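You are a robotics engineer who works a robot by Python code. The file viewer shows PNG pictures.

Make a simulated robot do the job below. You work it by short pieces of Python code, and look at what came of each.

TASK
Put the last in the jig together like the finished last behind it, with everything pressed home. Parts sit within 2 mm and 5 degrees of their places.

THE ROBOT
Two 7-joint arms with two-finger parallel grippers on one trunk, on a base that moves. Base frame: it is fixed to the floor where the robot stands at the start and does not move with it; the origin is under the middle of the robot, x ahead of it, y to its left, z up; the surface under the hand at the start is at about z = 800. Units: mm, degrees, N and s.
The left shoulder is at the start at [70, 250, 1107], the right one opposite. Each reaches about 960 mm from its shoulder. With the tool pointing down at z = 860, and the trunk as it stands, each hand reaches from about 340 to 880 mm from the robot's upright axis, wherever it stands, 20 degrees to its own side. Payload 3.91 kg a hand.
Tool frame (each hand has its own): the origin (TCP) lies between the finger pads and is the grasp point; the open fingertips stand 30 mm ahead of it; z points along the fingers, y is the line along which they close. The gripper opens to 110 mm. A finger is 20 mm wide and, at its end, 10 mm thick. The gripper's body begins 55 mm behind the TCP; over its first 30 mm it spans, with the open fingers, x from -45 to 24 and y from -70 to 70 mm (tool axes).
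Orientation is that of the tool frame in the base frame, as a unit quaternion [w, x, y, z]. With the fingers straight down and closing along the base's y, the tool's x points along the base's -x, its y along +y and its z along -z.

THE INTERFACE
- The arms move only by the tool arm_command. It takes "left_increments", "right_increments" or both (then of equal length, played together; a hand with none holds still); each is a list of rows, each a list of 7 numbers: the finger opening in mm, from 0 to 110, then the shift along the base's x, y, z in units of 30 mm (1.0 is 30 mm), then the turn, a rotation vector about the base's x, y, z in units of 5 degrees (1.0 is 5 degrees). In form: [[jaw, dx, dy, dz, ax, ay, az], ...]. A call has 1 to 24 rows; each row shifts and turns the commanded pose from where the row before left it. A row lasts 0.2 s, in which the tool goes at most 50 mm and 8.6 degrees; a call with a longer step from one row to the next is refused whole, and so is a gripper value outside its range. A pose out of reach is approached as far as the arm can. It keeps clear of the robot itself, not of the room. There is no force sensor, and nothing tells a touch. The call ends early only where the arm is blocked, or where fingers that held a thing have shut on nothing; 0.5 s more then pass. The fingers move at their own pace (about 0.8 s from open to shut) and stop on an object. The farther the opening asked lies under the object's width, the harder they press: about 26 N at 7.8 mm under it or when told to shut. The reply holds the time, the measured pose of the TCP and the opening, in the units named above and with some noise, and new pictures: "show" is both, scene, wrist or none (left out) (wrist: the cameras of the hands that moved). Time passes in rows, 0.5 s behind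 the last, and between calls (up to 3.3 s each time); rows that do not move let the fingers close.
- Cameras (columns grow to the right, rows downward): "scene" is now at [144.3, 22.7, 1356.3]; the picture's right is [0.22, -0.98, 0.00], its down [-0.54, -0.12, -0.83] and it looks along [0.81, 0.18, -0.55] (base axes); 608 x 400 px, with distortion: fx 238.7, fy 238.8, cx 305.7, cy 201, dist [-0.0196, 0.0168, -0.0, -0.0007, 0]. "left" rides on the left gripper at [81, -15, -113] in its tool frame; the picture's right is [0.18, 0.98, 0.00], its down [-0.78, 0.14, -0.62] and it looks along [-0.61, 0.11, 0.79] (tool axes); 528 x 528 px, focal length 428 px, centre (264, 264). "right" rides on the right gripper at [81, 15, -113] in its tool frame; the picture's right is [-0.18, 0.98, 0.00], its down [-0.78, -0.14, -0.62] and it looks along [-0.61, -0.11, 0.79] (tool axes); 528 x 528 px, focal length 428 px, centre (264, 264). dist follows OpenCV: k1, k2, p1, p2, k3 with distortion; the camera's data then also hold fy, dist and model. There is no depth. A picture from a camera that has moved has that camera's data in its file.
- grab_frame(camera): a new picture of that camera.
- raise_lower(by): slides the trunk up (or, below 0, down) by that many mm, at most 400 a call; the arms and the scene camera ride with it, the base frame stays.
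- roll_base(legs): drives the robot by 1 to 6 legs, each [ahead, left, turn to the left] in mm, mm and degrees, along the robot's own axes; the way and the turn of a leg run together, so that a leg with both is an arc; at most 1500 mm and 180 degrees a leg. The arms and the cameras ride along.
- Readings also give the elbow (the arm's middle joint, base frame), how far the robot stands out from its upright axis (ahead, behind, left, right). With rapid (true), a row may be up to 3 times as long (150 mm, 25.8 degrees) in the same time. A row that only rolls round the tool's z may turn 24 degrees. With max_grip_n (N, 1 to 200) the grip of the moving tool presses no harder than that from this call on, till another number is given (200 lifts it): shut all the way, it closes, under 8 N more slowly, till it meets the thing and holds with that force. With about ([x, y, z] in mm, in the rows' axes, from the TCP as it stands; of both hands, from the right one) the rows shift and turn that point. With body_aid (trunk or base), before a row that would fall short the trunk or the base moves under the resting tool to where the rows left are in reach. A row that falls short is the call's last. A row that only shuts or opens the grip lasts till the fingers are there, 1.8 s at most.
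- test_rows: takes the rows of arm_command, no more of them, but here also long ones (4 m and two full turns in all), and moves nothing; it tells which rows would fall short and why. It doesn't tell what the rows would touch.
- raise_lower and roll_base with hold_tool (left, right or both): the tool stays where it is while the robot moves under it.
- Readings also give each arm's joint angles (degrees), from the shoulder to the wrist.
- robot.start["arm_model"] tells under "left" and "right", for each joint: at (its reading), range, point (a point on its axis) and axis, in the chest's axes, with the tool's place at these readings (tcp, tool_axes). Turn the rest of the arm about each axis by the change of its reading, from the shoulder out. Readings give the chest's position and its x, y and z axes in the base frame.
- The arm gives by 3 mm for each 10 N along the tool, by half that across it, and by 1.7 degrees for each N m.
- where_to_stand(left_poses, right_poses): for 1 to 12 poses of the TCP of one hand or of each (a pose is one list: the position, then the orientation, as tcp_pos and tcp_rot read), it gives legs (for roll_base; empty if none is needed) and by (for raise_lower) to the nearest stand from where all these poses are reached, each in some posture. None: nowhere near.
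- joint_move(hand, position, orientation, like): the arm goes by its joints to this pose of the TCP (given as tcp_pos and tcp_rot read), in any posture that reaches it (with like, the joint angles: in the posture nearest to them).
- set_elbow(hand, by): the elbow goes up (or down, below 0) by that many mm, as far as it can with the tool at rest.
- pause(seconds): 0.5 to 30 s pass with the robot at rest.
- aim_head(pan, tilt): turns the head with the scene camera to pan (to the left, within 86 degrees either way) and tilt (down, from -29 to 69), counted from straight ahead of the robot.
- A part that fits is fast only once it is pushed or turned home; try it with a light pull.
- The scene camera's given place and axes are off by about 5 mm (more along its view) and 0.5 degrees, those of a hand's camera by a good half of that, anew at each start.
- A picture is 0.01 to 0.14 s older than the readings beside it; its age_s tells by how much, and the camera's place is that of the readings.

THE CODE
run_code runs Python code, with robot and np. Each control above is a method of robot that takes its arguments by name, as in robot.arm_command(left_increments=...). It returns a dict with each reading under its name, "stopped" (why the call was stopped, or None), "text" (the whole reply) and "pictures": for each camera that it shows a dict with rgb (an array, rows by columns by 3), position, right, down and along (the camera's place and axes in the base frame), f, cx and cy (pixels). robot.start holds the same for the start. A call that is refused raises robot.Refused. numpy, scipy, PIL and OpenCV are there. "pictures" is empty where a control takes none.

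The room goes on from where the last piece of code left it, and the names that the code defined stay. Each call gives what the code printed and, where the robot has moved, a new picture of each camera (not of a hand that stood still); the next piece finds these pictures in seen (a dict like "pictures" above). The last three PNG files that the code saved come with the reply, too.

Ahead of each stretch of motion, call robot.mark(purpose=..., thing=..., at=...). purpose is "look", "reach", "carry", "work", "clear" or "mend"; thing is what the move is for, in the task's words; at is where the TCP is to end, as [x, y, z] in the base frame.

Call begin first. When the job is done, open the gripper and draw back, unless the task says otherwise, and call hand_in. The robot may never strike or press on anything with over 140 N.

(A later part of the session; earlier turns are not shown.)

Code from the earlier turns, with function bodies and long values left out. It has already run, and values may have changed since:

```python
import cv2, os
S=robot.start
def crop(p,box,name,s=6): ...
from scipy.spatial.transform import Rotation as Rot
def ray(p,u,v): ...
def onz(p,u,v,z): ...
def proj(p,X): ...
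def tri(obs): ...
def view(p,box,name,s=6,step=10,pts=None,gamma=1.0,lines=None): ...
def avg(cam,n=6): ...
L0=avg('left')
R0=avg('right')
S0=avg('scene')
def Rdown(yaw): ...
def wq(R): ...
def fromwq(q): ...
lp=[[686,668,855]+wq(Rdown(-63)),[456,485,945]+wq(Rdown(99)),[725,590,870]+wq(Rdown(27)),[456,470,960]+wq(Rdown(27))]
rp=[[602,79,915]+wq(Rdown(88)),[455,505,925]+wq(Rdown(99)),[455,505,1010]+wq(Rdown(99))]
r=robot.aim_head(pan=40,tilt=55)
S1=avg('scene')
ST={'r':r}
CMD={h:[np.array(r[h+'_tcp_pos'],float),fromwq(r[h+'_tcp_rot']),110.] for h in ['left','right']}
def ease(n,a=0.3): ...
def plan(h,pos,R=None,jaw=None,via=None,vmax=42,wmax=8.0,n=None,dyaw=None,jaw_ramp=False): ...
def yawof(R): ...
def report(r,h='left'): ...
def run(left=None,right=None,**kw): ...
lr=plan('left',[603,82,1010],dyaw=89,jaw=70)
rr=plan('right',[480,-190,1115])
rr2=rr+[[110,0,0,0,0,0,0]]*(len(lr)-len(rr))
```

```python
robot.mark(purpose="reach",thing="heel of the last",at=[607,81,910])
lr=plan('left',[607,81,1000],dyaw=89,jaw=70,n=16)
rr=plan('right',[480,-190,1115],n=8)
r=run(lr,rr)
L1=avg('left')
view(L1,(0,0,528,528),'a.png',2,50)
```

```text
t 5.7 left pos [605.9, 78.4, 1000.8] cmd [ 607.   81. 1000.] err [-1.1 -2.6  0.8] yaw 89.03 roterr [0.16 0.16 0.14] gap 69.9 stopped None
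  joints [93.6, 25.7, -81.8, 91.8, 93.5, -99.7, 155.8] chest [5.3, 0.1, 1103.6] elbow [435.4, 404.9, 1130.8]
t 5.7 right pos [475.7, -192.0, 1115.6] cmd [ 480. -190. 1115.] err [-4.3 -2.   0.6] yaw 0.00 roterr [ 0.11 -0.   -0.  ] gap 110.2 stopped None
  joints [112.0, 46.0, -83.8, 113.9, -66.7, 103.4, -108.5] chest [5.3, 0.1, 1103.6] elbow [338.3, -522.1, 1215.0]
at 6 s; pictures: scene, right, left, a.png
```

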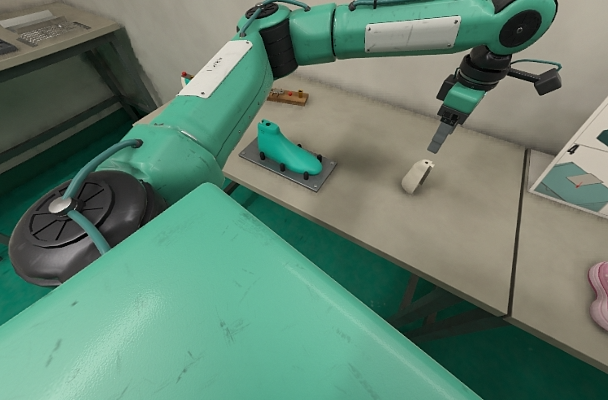

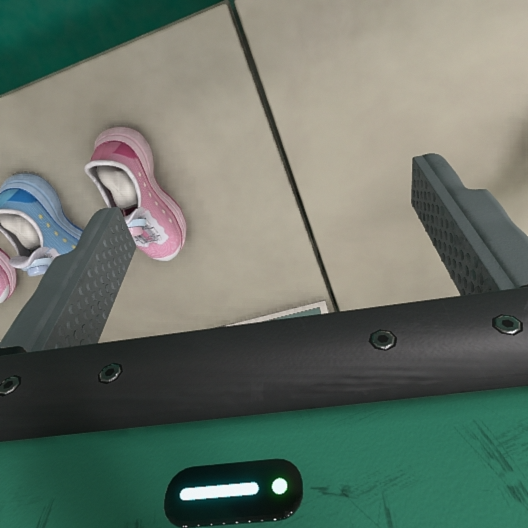

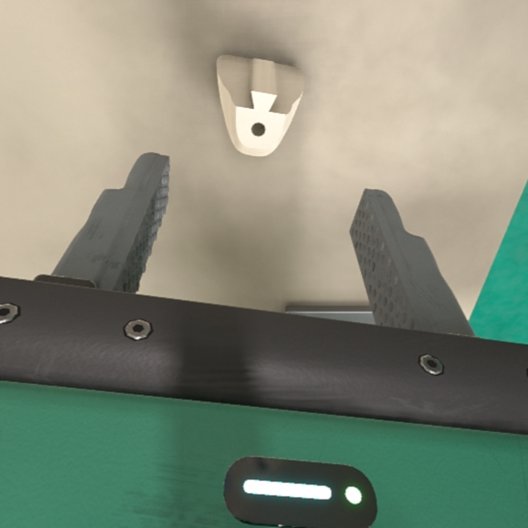

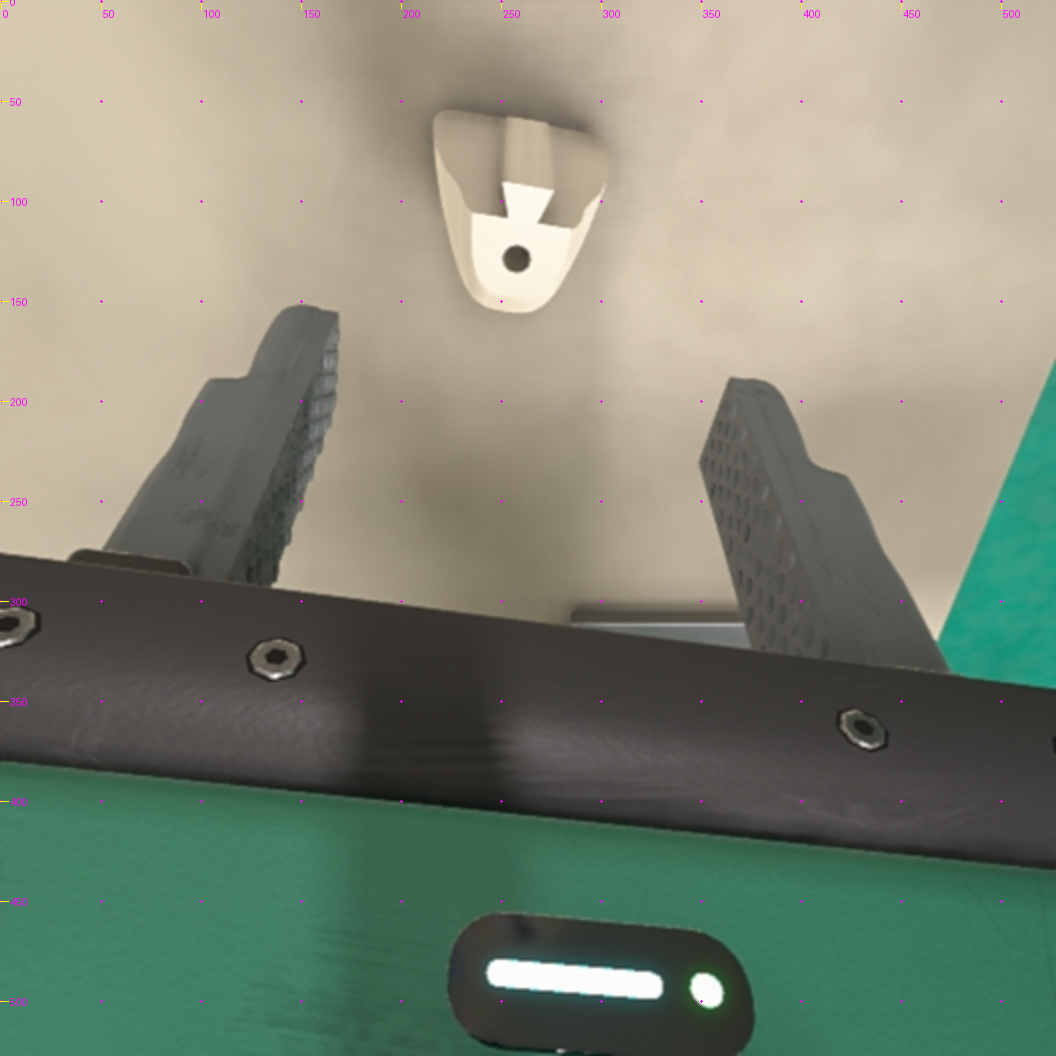

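```python
print(L1['position'],L1['last'].keys(), seen['left']['position'])
L1=avg('left'); print(L1['position'],L1['right'],L1['down'],L1['along'])
print({k:v for k,v in L1['last'].items() if k!='pictures'})
view(L1,(205,45,315,165),'a.png',9,10,gamma=2)
view(L1,(120,140,400,250),'b.png',5,10)
view(L0,(60,130,460,260),'c.png',4,10)
```

```text
[ 620.2   -2.2 1113.5] dict_keys(['stopped', 'text', 'taken', 'pictures']) [ 620.2   -2.2 1113.5]
[ 620.2   -2.2 1113.5] [-0.99 -0.16  0.  ] [-0.13  0.78  0.62] [-0.1   0.61 -0.79]
{'stopped': None, 'text': 'taken', 'taken': ''}
at 6 s; pictures: a.png, b.png, c.png
```

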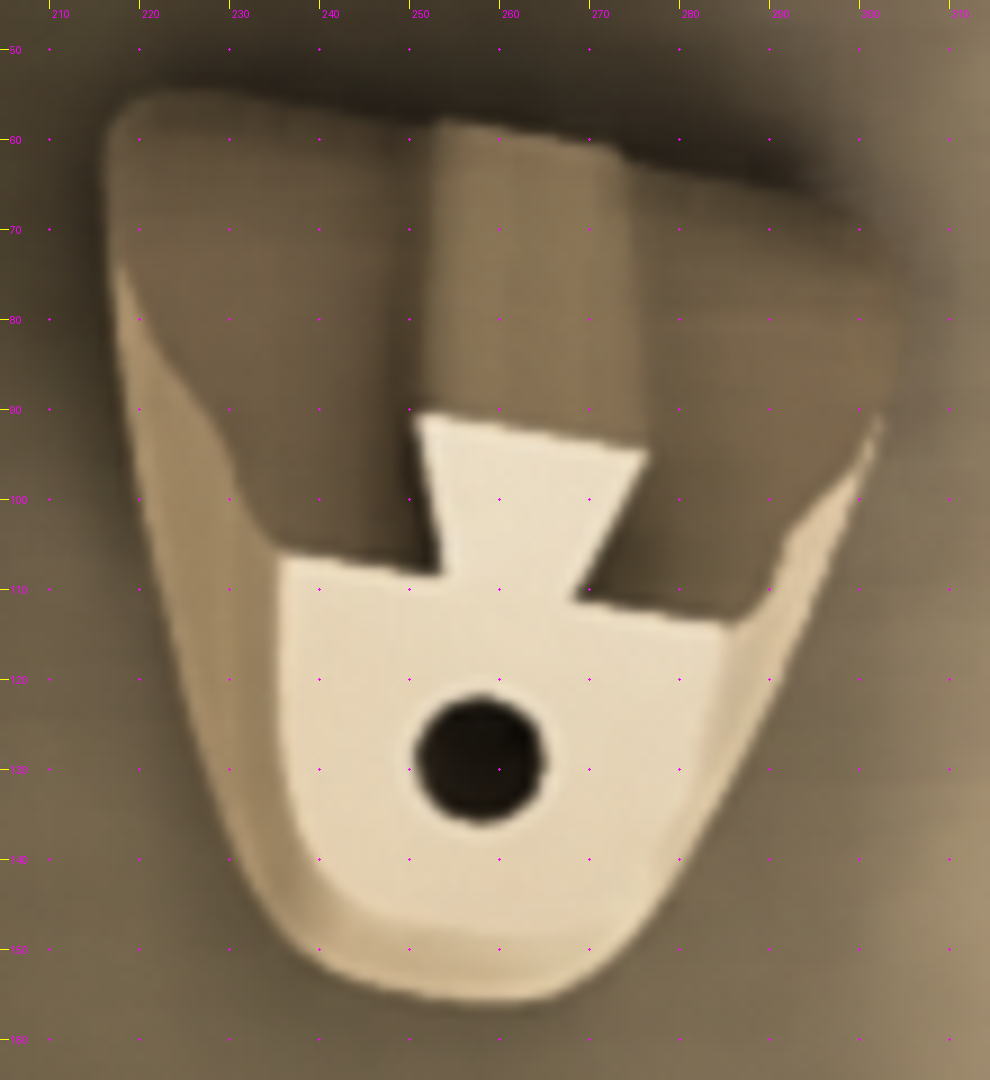

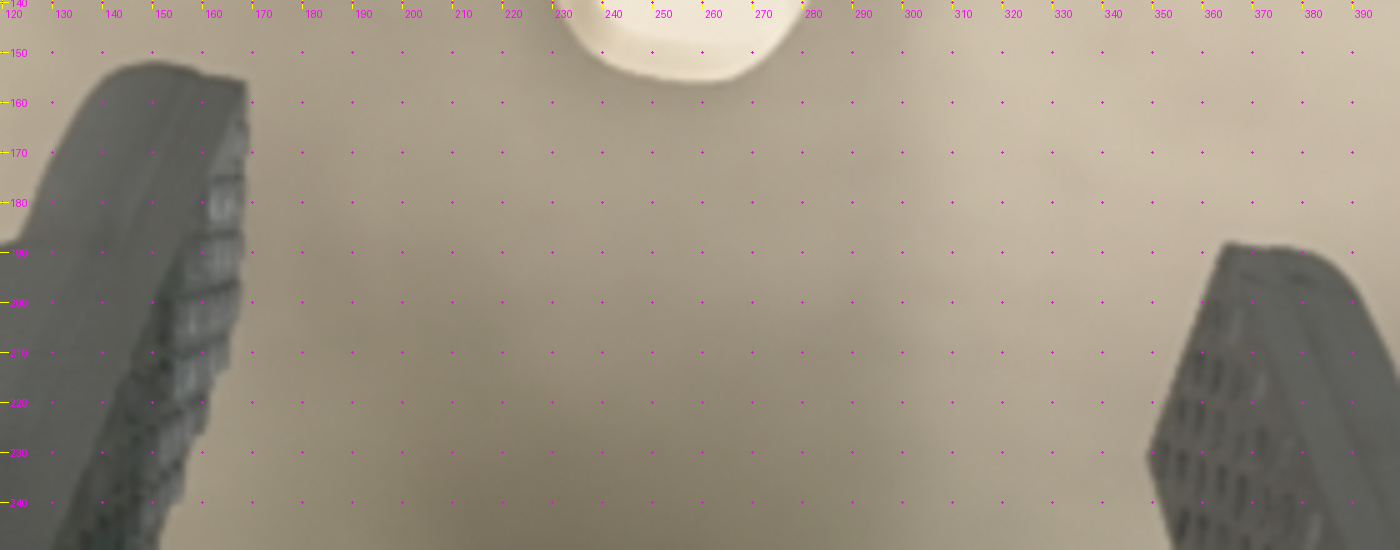

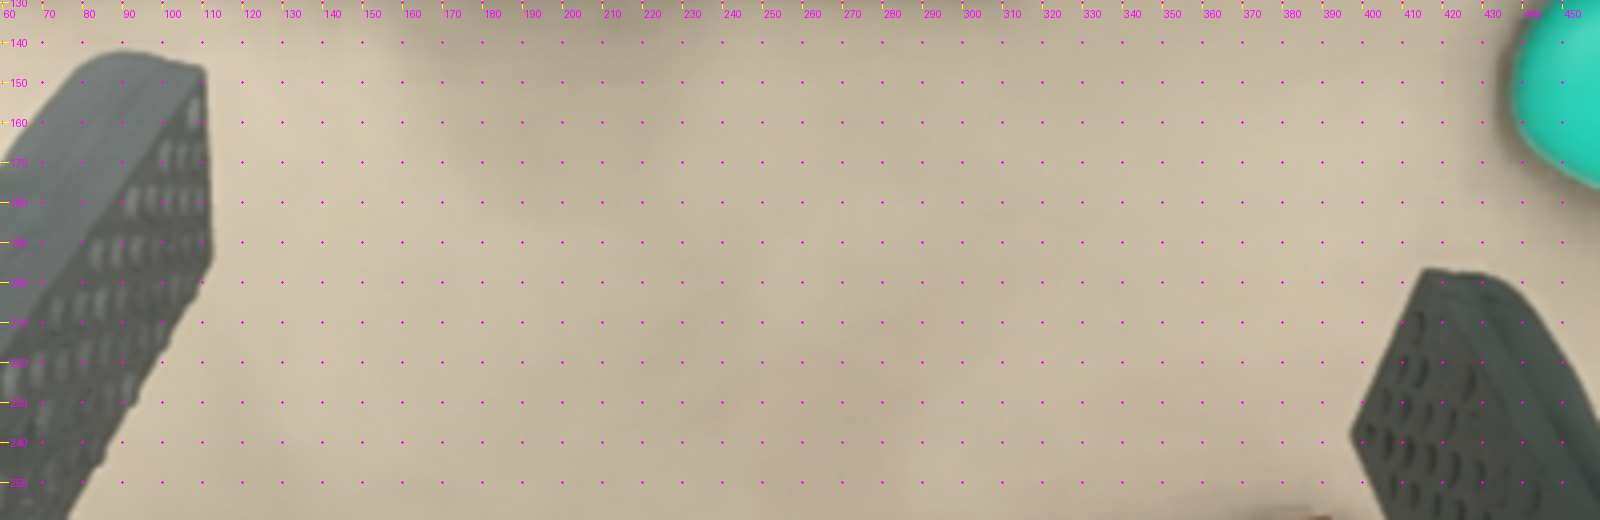

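```python
from scipy.optimize import least_squares
def camR(p): 
    M=np.stack([p['right'],p['down'],p['along']],1); U,_,Vt=np.linalg.svd(M); return U@Vt
def nominal(p,r,h='left'):
    R=fromwq(r[h+'_tcp_rot']).as_matrix()
    return R.T@(p['position']-np.array(r[h+'_tcp_pos'])),R.T@camR(p)
np.set_printoptions(precision=4)
n0=nominal(L0,S); n1=nominal(L1,r); print(n0,n1)
np.set_printoptions(precision=2)
FO=[((1,-54.95),(110.7,145.8)),((-1,-54.95),(112.8,194)),((1,54.95),(415.3,196.2)),((-1,54.95),(397,237.7)),
((1,-34.95),(168.8,155.6)),((1,34.95),(364.5,187.9)),((-1,34.95),(348.8,231))]
tn=(n0[0]+n1[0])/2; Rn=Rot.from_matrix([n0[1],n1[1]]).mean().as_matrix()
def toolcam(x):
    R=Rot.from_rotvec(np.radians(x[3:6])).as_matrix()@Rn
    return dict(position=tn+x[:3],right=R[:,0],down=R[:,1],along=R[:,2],f=428.3,cx=263.5,cy=263.5)
for (s,y),uv in FO: print(proj(toolcam(np.zeros(6)),[10*s,y,30])[0]-uv)
def res(x):
    c=toolcam(x)
    return np.r_[np.concatenate([(proj(c,[(10+x[6])*s,y+np.sign(y)*x[7],30])[0]-uv)/0.4 for (s,y),uv in FO]),x[:3]/2.5,x[3:6]/0.3,x[6]/1,x[7]/1]
f=least_squares(res,np.zeros(8)); print(f.x,f.fun, np.sqrt(np.diag(np.linalg.inv(f.jac.T@f.jac))))
print(tri([(L1,257.9,129),(R0,368.4,184.3)]))
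```

```text
(array([  78.4698,  -15.157 , -111.8   ]), array([[ 0.1821, -0.7761, -0.6037],
       [ 0.9833,  0.1425,  0.1134],
       [-0.002 , -0.6143,  0.7891]])) (array([  80.0292,  -15.344 , -112.9691]), array([[ 0.1808, -0.775 , -0.6055],
       [ 0.9835,  0.1419,  0.1121],
       [-0.0009, -0.6158,  0.7879]]))
[4.53 4.63]
[3.9  5.96]
[-3.1   4.18]
[-4.05  5.21]
[4.08 4.53]
[-2.91  3.96]
[-3.16  4.55]
[-1.93  0.73  0.17  0.   -0.04  0.2  -0.4   0.96] [ 0.08 -0.   -0.29  0.48  0.38  0.48 -0.71  0.5   0.25 -0.36 -0.14  0.05  0.37 -1.12 -0.77  0.29  0.07  0.01 -0.14  0.66 -0.4   0.96] [0.79 0.72 0.84 0.21 0.27 0.12 0.08 0.26]
(array([609.48,  78.54, 899.61]), [[-0.5, 1.1], [-0.7, -0.2]])
at 6 s; pictures: none, as the robot has not moved
```

```python
R1=avg('right',1)
print(nominal(R0,S,'right')[0],nominal(R1,r,'right')[0])
print(r['text']); print(r['pictures'].keys())
t=robot.test_rows(left_increments=[[70,0,0,-1,0,0,0]]); print(t.keys(),t['text'])
print([q['age_s'] for q in L1['all']])
print(os.listdir('.'))
for z in [900]:
    print(z,[onz(L1,u,v,z) for u,v in [(257.9,129),(250.6,90.2),(276.7,94.6),(253.7,108.4),(268.2,111),(235.7,105.6),(285.3,114),(255,148)]])
```

```text
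[  80.73   14.87 -112.47] [  78.73   16.1  -114.74]
t: 5.7
left_tcp_pos: [605.9, 78.4, 1000.8]
left_tcp_rot: [0.0, -0.701, 0.713, 0.002]
left_finger_gap: 69.9
left_joint angles: [93.6, 25.7, -81.8, 91.8, 93.5, -99.7, 155.8]
left_elbow: [435.4, 404.9, 1130.8]
right_tcp_pos: [475.7, -192.0, 1115.6]
right_tcp_rot: [-0.001, 0.0, 1.0, 0.0]
right_finger_gap: 110.2
right_joint angles: [112.0, 46.0, -83.8, 113.9, -66.7, 103.4, -108.5]
right_elbow: [338.3, -522.1, 1215.0]
left joints allow a turn about the tool's z of: [320.0, -20.0]
right joints allow a turn about the tool's z of: [300.0, -60.0]
trunk travel left (down, up): [-542.0, 398.0]
robot x, y, heading: [-1.4, -3.2, 0.2]
stands out: [662.0, 290.0, 479.0, 597.0]
chest position: [5.3, 0.1, 1103.6]
chest axes: [[1.0, 0.0, -0.004], [0.0, 1.0, 0.0004], [0.004, -0.0004, 1.0]]
head pan, tilt: [39.9, 54.9]
dict_keys([])
dict_keys(['stopped', 'text', 'every row is in reach', 'pictures']) every row is in reach
[0.12, 0.12, 0.12, 0.12, 0.12, 0.12]
['now.json', '.link', '.new', 'a.png', '.mark', 'c.png', '.shown', 'printed.txt', 'pics', 'b.png']
900 [array([609.33,  77.79, 900.  ]), array([615.75,  59.58, 900.  ]), array([603.  ,  59.55, 900.  ]), array([612.99,  67.9 , 900.  ]), array([605.71,  67.98, 900.  ]), array([621.92,  67.99, 900.  ]), array([597.07,  68.06, 900.  ]), array([609.26,  88.04, 900.  ])]
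at 6 s; pictures: scene
```

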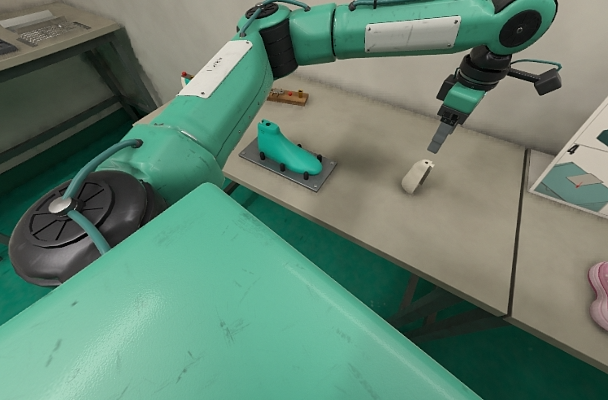

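```python
def onpl(p,u,v,n,c):
    o,d=ray(p,u,v); n=np.array(n,float); return o+d*(c-o@n)/(d@n)
for uv in [(235.7,105.6),(233,103),(231.5,100),(230,95),(229,92.5),(227,89.5),(222,83),(218,74),(216,62),(222,55),(240,56.5),(285.3,114),(289,111.5),(291,107),(292.3,104),(296,100.3),(300,95.5),(303,89),(305,77)]:
    X=onpl(L1,*uv,[0,1,0],68); print(uv,X-[609.4,68,900])
for uv in [(253,57.5),(273.5,60.8)]: print(onpl(L1,*uv,[0,1,0],59.56)-[609.4,68,900])
TC=toolcam(f.x)
def toolpose(p):
    R=camR(p)@camR(TC).T
    return p['position']-R@TC['position'],Rot.from_matrix(R)
print(toolpose(L1)[0],yawof(toolpose(L1)[1]),toolpose(L1)[1].apply([0,0,1])*57.3)
```

```text
(235.7, 105.6) [12.52  0.   -0.03]
(233, 103) [14.02  0.   -3.21]
(231.5, 100) [15.01  0.   -7.38]
(230, 95) [ 16.22   0.   -14.9 ]
(229, 92.5) [ 16.97   0.   -18.74]
(227, 89.5) [ 18.32   0.   -23.25]
(222, 83) [ 21.73   0.   -33.3 ]
(218, 74) [ 25.25   0.   -49.4 ]
(216, 62) [ 28.59   0.   -75.05]
(222, 55) [ 26.33   0.   -95.38]
(240, 56.5) [  14.5     0.   -100.03]
(285.3, 114) [-12.31   0.     0.18]
(289, 111.5) [-14.42   0.    -4.51]
(291, 107) [-15.86   0.   -12.13]
(292.3, 104) [-16.85   0.   -17.44]
(296, 100.3) [-19.33   0.   -24.91]
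(300, 95.5) [-22.27   0.   -34.96]
(303, 89) [-25.07   0.   -48.88]
(305, 77) [-28.52   0.   -76.76]
[  6.31  -8.44 -65.58]
[ -6.23  -8.44 -66.51]
[ 606.49   75.67 1001.56] 89.1897702133823 [ -0.14   0.18 -57.3 ]
at 6 s; pictures: none, as the robot has not moved
```

```python
def rel(d,rv=(0,0,0),jaw=None,h='left',via=None,**k):
    R=Rot.from_rotvec(np.radians(rv))*CMD[h][1]
    return plan(h,CMD[h][0]+np.array(d,float),R=R,jaw=jaw,via=None if via is None else [CMD[h][0]+np.array(v,float) for v in via],**k)
def snap(n=6):
    p=avg('left',n); p['r']=ST['r']; p['cmd']=(CMD['left'][0].copy(),CMD['left'][1])
    t,R=toolpose(p); print('cam-derived tool',t,'yaw %.2f'%yawof(R),'z axis(deg)',R.apply([0,0,1])[:2]*57.3,'minus reading',t-ST['r']['left_tcp_pos'],'minus cmd',t-CMD['left'][0])
    return p
L0['r']=S; L1['r']=r
r=run(rel([2.9,3.8,-56.6],[0,0,0.8],jaw=60,vmax=25))
L2=snap()
view(L2,(190,80,340,230),'a.png',7,10,gamma=2)
```

```text
t 6.7 left pos [608.3, 82.9, 942.7] cmd [609.9  84.8 943.4] err [-1.6 -1.9 -0.7] yaw 89.51 roterr [-0.16  0.   -0.17] gap 59.8 stopped None
  joints [89.0, 26.9, -84.5, 93.0, 89.3, -94.8, 155.7] chest [5.0, -0.4, 1106.6] elbow [436.2, 412.7, 1102.8]
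cam-derived tool [610.53  80.36 943.1 ] yaw 89.71 z axis(deg) [ 0.08 -0.12] minus reading [ 2.23 -2.54  0.4 ] minus cmd [ 0.63 -4.44 -0.3 ]
at 7 s; pictures: scene, left, a.png
```

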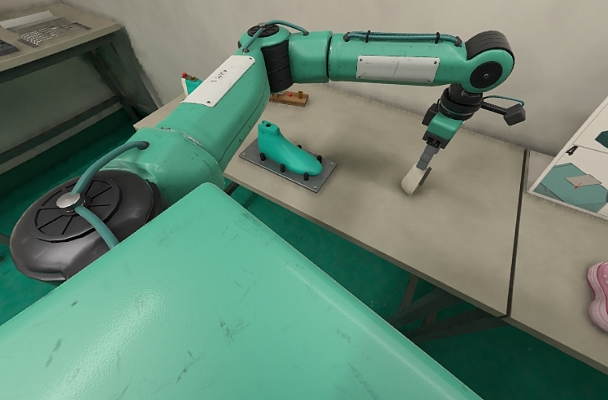

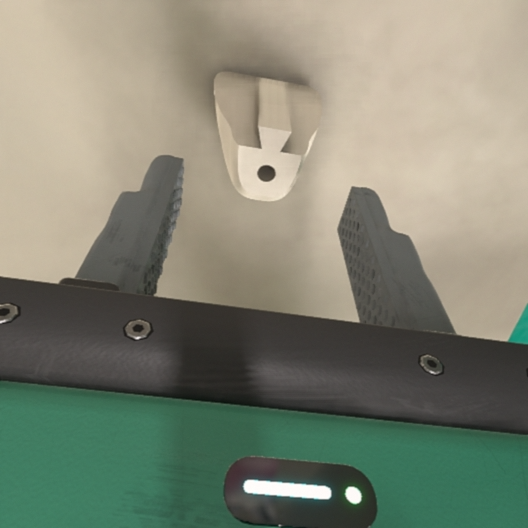

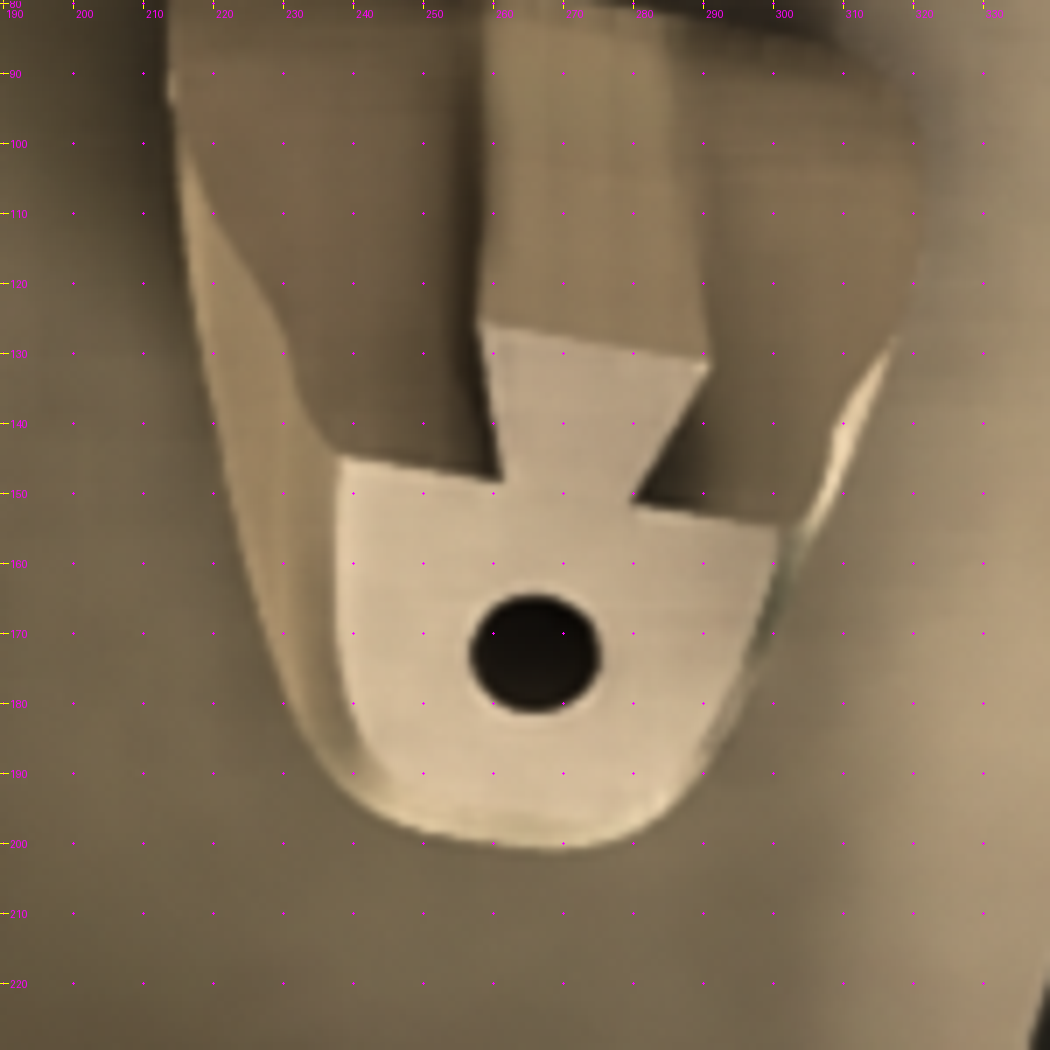

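```python
from scipy import ndimage as ndi
def gray(p,w=(1/3,1/3,1/3)): return np.asarray(p['rgb'],float)@np.array(w)
def edge_pts(G,pts,nrm,w=3,sign=0,minamp=3):
    out=[];s=np.arange(-w,w+.01,0.1)
    Gs=ndi.spline_filter(ndi.gaussian_filter(G,0.6))
    for q,n in zip(pts,nrm):
        c=q[None]+s[:,None]*n[None]
        v=ndi.map_coordinates(Gs,[c[:,1],c[:,0]],order=3,prefilter=False)
        g=np.gradient(v,0.1); g=np.abs(g) if sign==0 else g*sign
        i=g.argmax()
        if 0<i<len(s)-1 and g[i]>minamp:
            d=0.5*(g[i-1]-g[i+1])/(g[i-1]-2*g[i]+g[i+1]); out.append(q+(s[i]+0.1*d)*n)
    return np.array(out)
def seg_pts(G,a,b,m=2,**k):
    a=np.array(a,float);b=np.array(b,float);Ln=np.linalg.norm(b-a);d=(b-a)/Ln
    t=np.arange(m,Ln-m+.01,1.); return edge_pts(G,a+t[:,None]*d,np.tile([-d[1],d[0]],(len(t),1)),**k)
def ell_pts(G,c,a,b,a0=0,a1=360,st=6,**k):
    t=np.radians(np.arange(a0,a1,st)); P_=np.array(c)+np.c_[a*np.cos(t),b*np.sin(t)]; N=np.c_[b*np.cos(t),a*np.sin(t)];N/=np.linalg.norm(N,axis=1)[:,None]
    return edge_pts(G,P_,N,**k)
def back(p,E,z): return np.array([onz(p,u,v,z) for u,v in E])
def fitcirc(Q):
    Q=Q[:,:2];f_=least_squares(lambda x:np.linalg.norm(Q-x[:2],axis=1)-x[2],[*Q.mean(0),5],loss='soft_l1',f_scale=0.1); return np.r_[f_.x[:2],2*f_.x[2],f_.fun.std()]
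def fitline(Q):
    v=cv2.fitLine(np.float32(Q[:,:2]),cv2.DIST_HUBER,0.1,0.001,0.001).ravel().astype(float); return v[2:],v[:2]
def inter(l1,l2):
    t=np.linalg.solve(np.c_[l1[1],-l2[1]],l2[0]-l1[0]); return l1[0]+t[0]*l1[1]
def camfrom(t,R,p=None):
    M=R.as_matrix()@camR(TC); d=dict(position=np.array(t)+R.apply(TC['position']),right=M[:,0],down=M[:,1],along=M[:,2],f=428.3,cx=263.5,cy=263.5)
    if p is not None: d['rgb']=p['rgb']
    return d
def C(p,src='cam'):
    if src=='cam': return camfrom(*toolpose(p),p)
    if src=='tcp': return camfrom(p['r']['left_tcp_pos'],fromwq(p['r']['left_tcp_rot']),p)
    if src=='cmd': return camfrom(*p['cmd'],p)
L1['cmd']=(np.array([607,81,1000.]),Rot.from_rotvec([0,0,-np.radians(.8)])*CMD['left'][1])
def heelfeat(p,c,hole):
    G=gray(p)  # c: left corner, left root, left tip, right tip, right root, right corner
    Ls=[fitline(seg_pts(G,c[i],c[i+1])) for i in range(5)]
    return dict(cor=np.array([inter(Ls[i],Ls[i+1]) for i in range(4)]),face=np.r_[seg_pts(G,c[0],c[1]),seg_pts(G,c[4],c[5])],hole=ell_pts(G,*hole),side=seg_pts(G,c[0],np.array(c[0])+[-.5,15],w=2))
H1=heelfeat(L1,[(235.7,105.6),(253.7,108.4),(250.6,90.2),(276.7,94.6),(268.2,111),(285.3,114)],((257.9,129),7.2,7.2))
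H2=heelfeat(L2,[(238,144.3),(261.5,148.2),(257.7,125.4),(291.3,131.2),(279.8,151.3),(300.7,155)],((266,173),9.3,8.5))
for src in ['cam','tcp','cmd']:
    print(src,tri([(C(L1,src),*H1['hole'].mean(0)),(C(L2,src),*H2['hole'].mean(0))]))
    for p,H in ((L1,H1),(L2,H2)):
        c=C(p,src); Q=back(c,H['cor'],900); fl=fitline(back(c,H['face'],900)); h=fitcirc(back(c,H['hole'],900))
        print('  hole',h,'wide',np.linalg.norm(Q[1]-Q[2]).round(2),'narrow',np.linalg.norm(Q[0]-Q[3]).round(2),'hole-tip',np.linalg.norm((Q[1]+Q[2])[:2]/2-h[:2]).round(2),'face',fl[0],np.degrees(np.arctan(fl[1][1]/fl[1][0])).round(2))
```

```text
cam (array([609.09,  81.6 , 891.  ]), [[-1.0, 0.2], [1.3, -0.3]])
  hole [609.07  78.05   6.96   0.03] wide 12.85 narrow 7.33 hole-tip 18.27 face [607.13  68.26] 0.08
  hole [610.41  77.55   7.1    0.03] wide 12.68 narrow 7.2 hole-tip 18.19 face [611.2  67.8] 0.12
tcp (array([608.05,  81.75, 896.19]), [[0.5, -0.1], [-0.6, 0.1]])
  hole [608.49  80.46   6.93   0.03] wide 12.8 narrow 7.31 hole-tip 18.2 face [606.53  70.7 ] -0.09
  hole [608.15  79.87   7.08   0.03] wide 12.65 narrow 7.19 hole-tip 18.14 face [608.9   70.14] -0.1
cmd (array([609.72,  82.8 , 898.83]), [[0.3, -0.1], [-0.4, 0.1]])
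  hole [609.92  82.47   6.9    0.03] wide 12.76 narrow 7.28 hole-tip 18.12 face [607.94  72.76] -0.18
  hole [609.69  82.22   7.12   0.03] wide 12.7 narrow 7.22 hole-tip 18.24 face [610.48  72.44] 0.07
at 7 s; pictures: none, as the robot has not moved
```

```python
rows=plan('left',[609.7,84.6,911],R=Rdown(90),jaw=52,vmax=15)
rows+=[[52,0,0,0,0,0,0],[20,0,0,0,0,0,0]]
r=run(rows)
L3=snap()
view(L3,(180,70,360,250),'a.png',6,10,gamma=1.5)
```

```text
t 8.3 left pos [608.1, 82.2, 912.1] cmd [609.7  84.6 911. ] err [-1.6 -2.4  1.1] yaw 90.16 roterr [-0.08  0.08  0.16] gap 33.9 stopped None
  joints [86.5, 26.9, -85.6, 93.0, 86.9, -92.8, 156.1] chest [4.8, -0.4, 1106.6] elbow [435.7, 411.8, 1088.3]
cam-derived tool [609.97  79.83 912.01] yaw 90.22 z axis(deg) [ 0.04 -0.12] minus reading [ 1.87 -2.37 -0.09] minus cmd [ 0.27 -4.77  1.01]
at 8 s; pictures: scene, left, a.png
```

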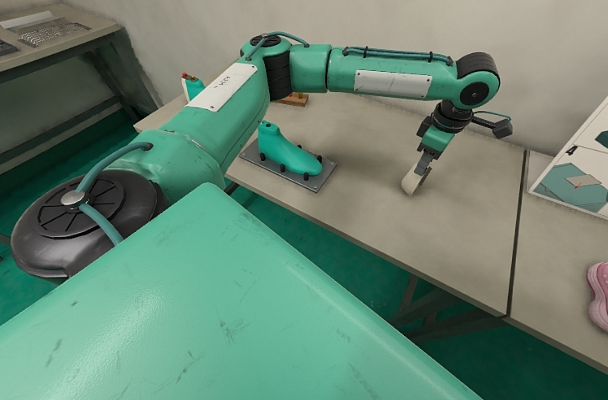

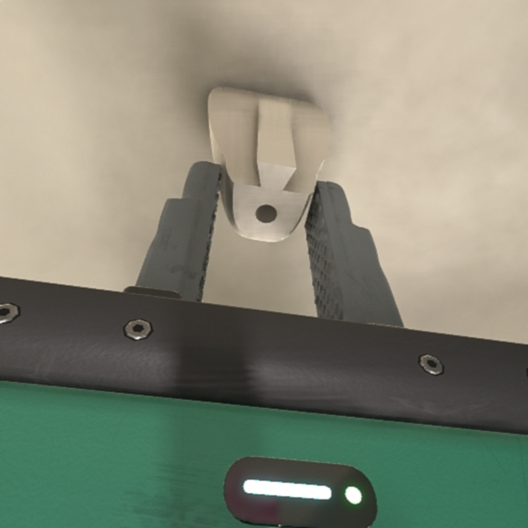

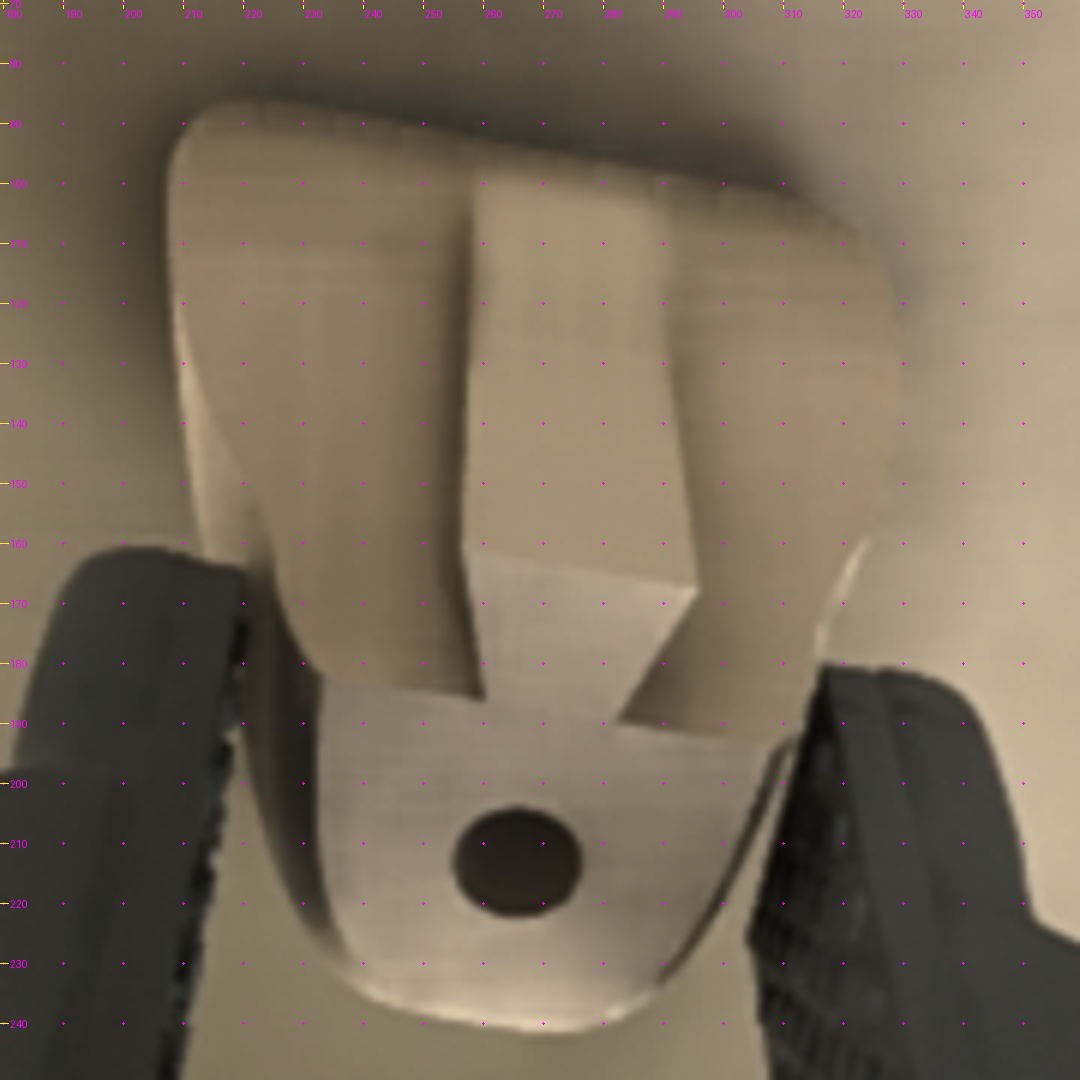

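```python
L3=snap(10)
H3=heelfeat(L3,[(233,182.3),(260.5,186.2),(256.5,161),(295.7,167.5),(282.3,189.8),(307,193.5)],((265.7,213.2),10.7,9.3))
for src in ['cam','tcp','cmd']:
    print(src,tri([(C(L1,src),*H1['hole'].mean(0)),(C(L2,src),*H2['hole'].mean(0)),(C(L3,src),*H3['hole'].mean(0))]))
    for p,H in ((L1,H1),(L2,H2),(L3,H3)):
        z=899;c=C(p,src); Q=back(c,H['cor'],z); fl=fitline(back(c,H['face'],z)); h=fitcirc(back(c,H['hole'],z))
        print('  hole',h,'wide',np.linalg.norm(Q[1]-Q[2]).round(2),'narrow',np.linalg.norm(Q[0]-Q[3]).round(2),'hole-tip',np.linalg.norm((Q[1]+Q[2])[:2]/2-h[:2]).round(2),'face',fl[0],np.degrees(np.arctan(fl[1][1]/fl[1][0])).round(2))
# heel model in its own frame: a toward toe, b = tool y, c down from top
def heel_lines():
    t=np.linspace(0,2*np.pi,30)
    return [[(0,-12.4,0),(0,-3.65,0),(8.4,-6.38,0),(8.4,6.38,0),(0,3.65,0),(0,12.4,0)],[(8.4,-6.38,0),(8.4,-6.38,66),(8.4,6.38,66),(8.4,6.38,0)],[(0,-28.5,76),(0,-26.3,95.4),(0,-14,100),(0,14,100),(0,26.3,95.4),(0,28.5,76)],np.c_[-9.8+3.55*np.cos(t),3.55*np.sin(t),0*t]]
for p,nm in ((L2,'a.png'),(L3,'b.png')):
    c=C(p,'cmd'); Ls=[proj(c,np.array([609.7,72.9,899])+Rdown(90).apply(np.array(l,float))) for l in heel_lines()]
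    view(p,(190,60,350,250),nm,6,10,lines=Ls)
```

```text
cam-derived tool [609.97  79.83 912.01] yaw 90.22 z axis(deg) [ 0.04 -0.12] minus reading [ 1.87 -2.37 -0.09] minus cmd [ 0.27 -4.77  1.01]
cam (array([609.26,  80.86, 892.85]), [[-1.1, 0.1], [1.2, 0.0], [0.2, -0.2]])
  hole [609.02  78.43   6.99   0.03] wide 12.91 narrow 7.37 hole-tip 18.35 face [607.07  68.59] 0.08
  hole [610.32  78.03   7.15   0.03] wide 12.76 narrow 7.25 hole-tip 18.31 face [611.11  68.21] 0.12
  hole [610.    77.38   7.22   0.03] wide 12.68 narrow 7.18 hole-tip 18.27 face [608.7  67.6] 0.38
tcp (array([607.86,  82.18, 895.05]), [[0.7, -0.1], [-0.4, -0.1], [-0.6, 0.2]])
  hole [608.44  80.83   6.97   0.03] wide 12.86 narrow 7.34 hole-tip 18.29 face [606.47  71.03] -0.09
  hole [608.06  80.35   7.13   0.03] wide 12.73 narrow 7.23 hole-tip 18.25 face [608.82  70.55] -0.1
  hole [608.09  79.81   7.23   0.03] wide 12.69 narrow 7.19 hole-tip 18.28 face [606.77  70.02] 0.26
cmd (array([609.34,  84.8 , 893.85]), [[0.5, 0.2], [-0.4, -0.8], [-0.3, 0.6]])
  hole [609.87  82.84   6.94   0.03] wide 12.82 narrow 7.31 hole-tip 18.2 face [607.88  73.09] -0.18
  hole [609.6   82.7    7.16   0.03] wide 12.78 narrow 7.26 hole-tip 18.35 face [610.4   72.86] 0.07
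  hole [609.83  81.56   7.17   0.03] wide 12.57 narrow 7.12 hole-tip 18.13 face [608.5   71.86] 0.14
at 8 s; pictures: a.png, b.png
```

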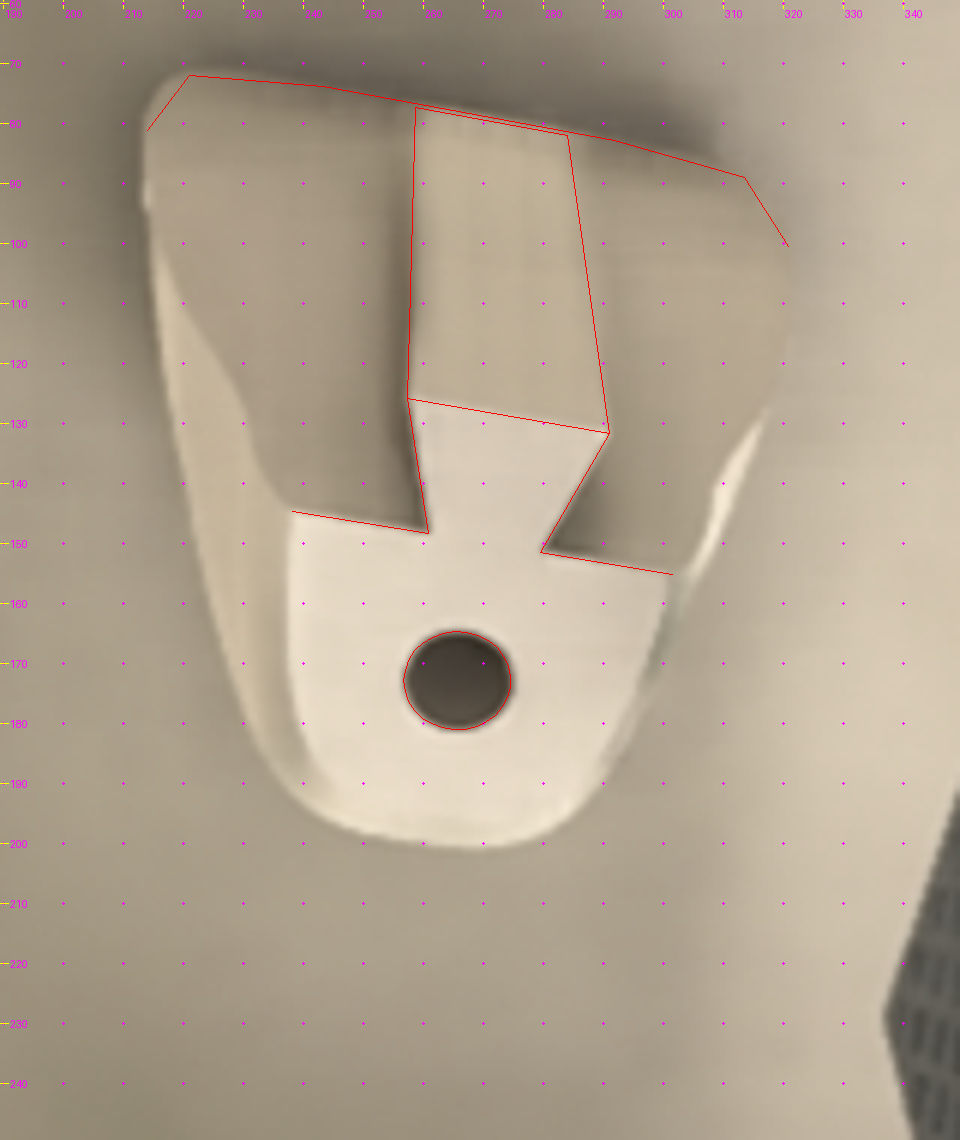

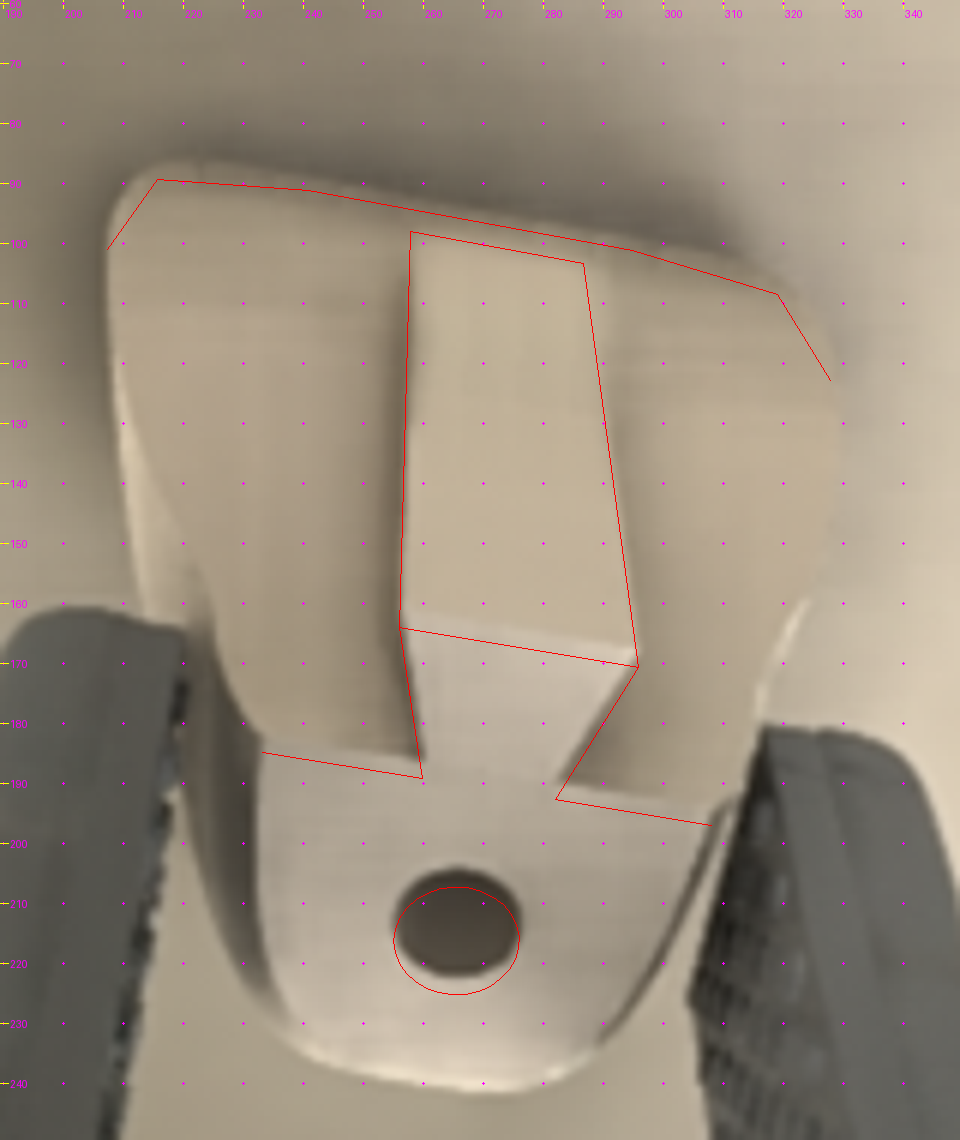

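```python
robot.mark(purpose="carry",thing="heel of the last",at=[453,507,918])
r=run(rel([0,0,20],vmax=10))
L4=snap()
view(L4,(190,60,350,250),'a.png',6,10,lines=Ls)
```

```text
t 9.0 left pos [608.3, 84.6, 931.8] cmd [609.7  84.6 931. ] err [-1.4  0.   0.8] yaw 90.16 roterr [-0.08  0.08  0.16] gap 33.9 stopped None
  joints [87.8, 26.9, -84.4, 93.1, 88.2, -94.5, 156.1] chest [4.8, -0.5, 1106.6] elbow [436.8, 413.7, 1093.2]
cam-derived tool [609.32  80.79 934.18] yaw 90.06 z axis(deg) [-0.04 -0.01] minus reading [ 1.02 -3.81  2.38] minus cmd [-0.38 -3.81  3.18]
at 9 s; pictures: scene, left, a.png
```

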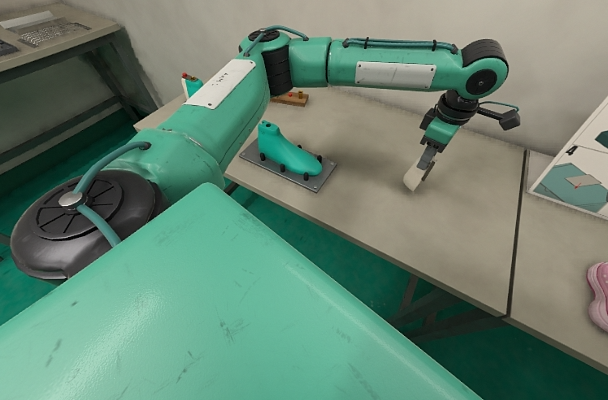

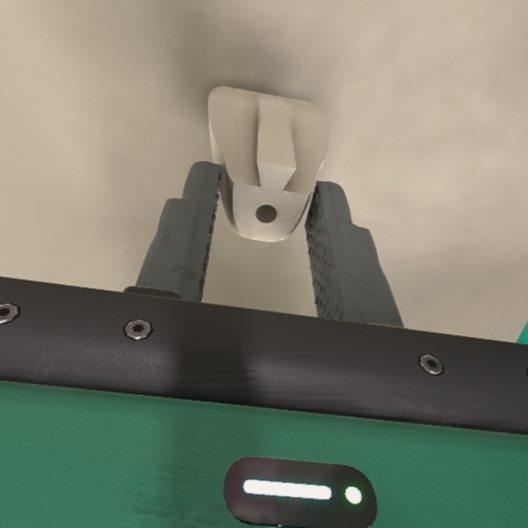

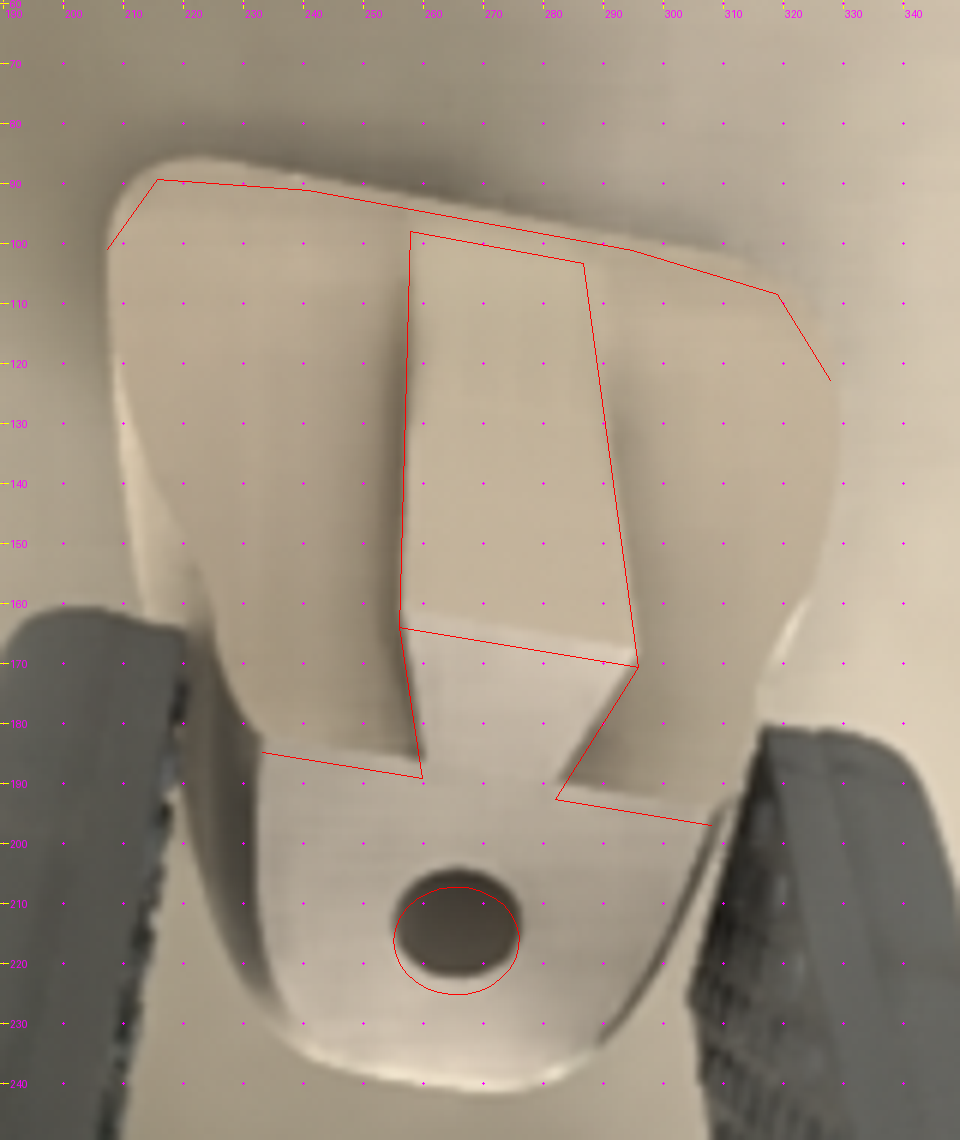

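```python
rows=plan('left',[452,514,1030],R=Rdown(98.5),via=[[605,100,1060],[500,380,1060]],vmax=38)
print(len(rows),robot.test_rows(left_increments=rows)['text'])
r=run(rows)
L5=snap()
view(L5,(170,0,370,250),'a.png',5,10)
```

```text
17 every row is in reach
t 13.5 left pos [449.4, 515.1, 1030.0] cmd [ 452.  514. 1030.] err [-2.6  1.1  0. ] yaw 98.60 roterr [-0.  -0.   0.1] gap 33.9 stopped None
  joints [96.0, 86.0, -78.2, 110.4, 96.7, -106.4, 123.9] chest [3.7, 1.4, 1106.5] elbow [120.8, 647.8, 1116.2]
cam-derived tool [ 451.34  511.22 1030.76] yaw 98.48 z axis(deg) [-0.06  0.04] minus reading [ 1.94 -3.88  0.76] minus cmd [-0.66 -2.78  0.76]
at 14 s; pictures: scene, left, a.png
```

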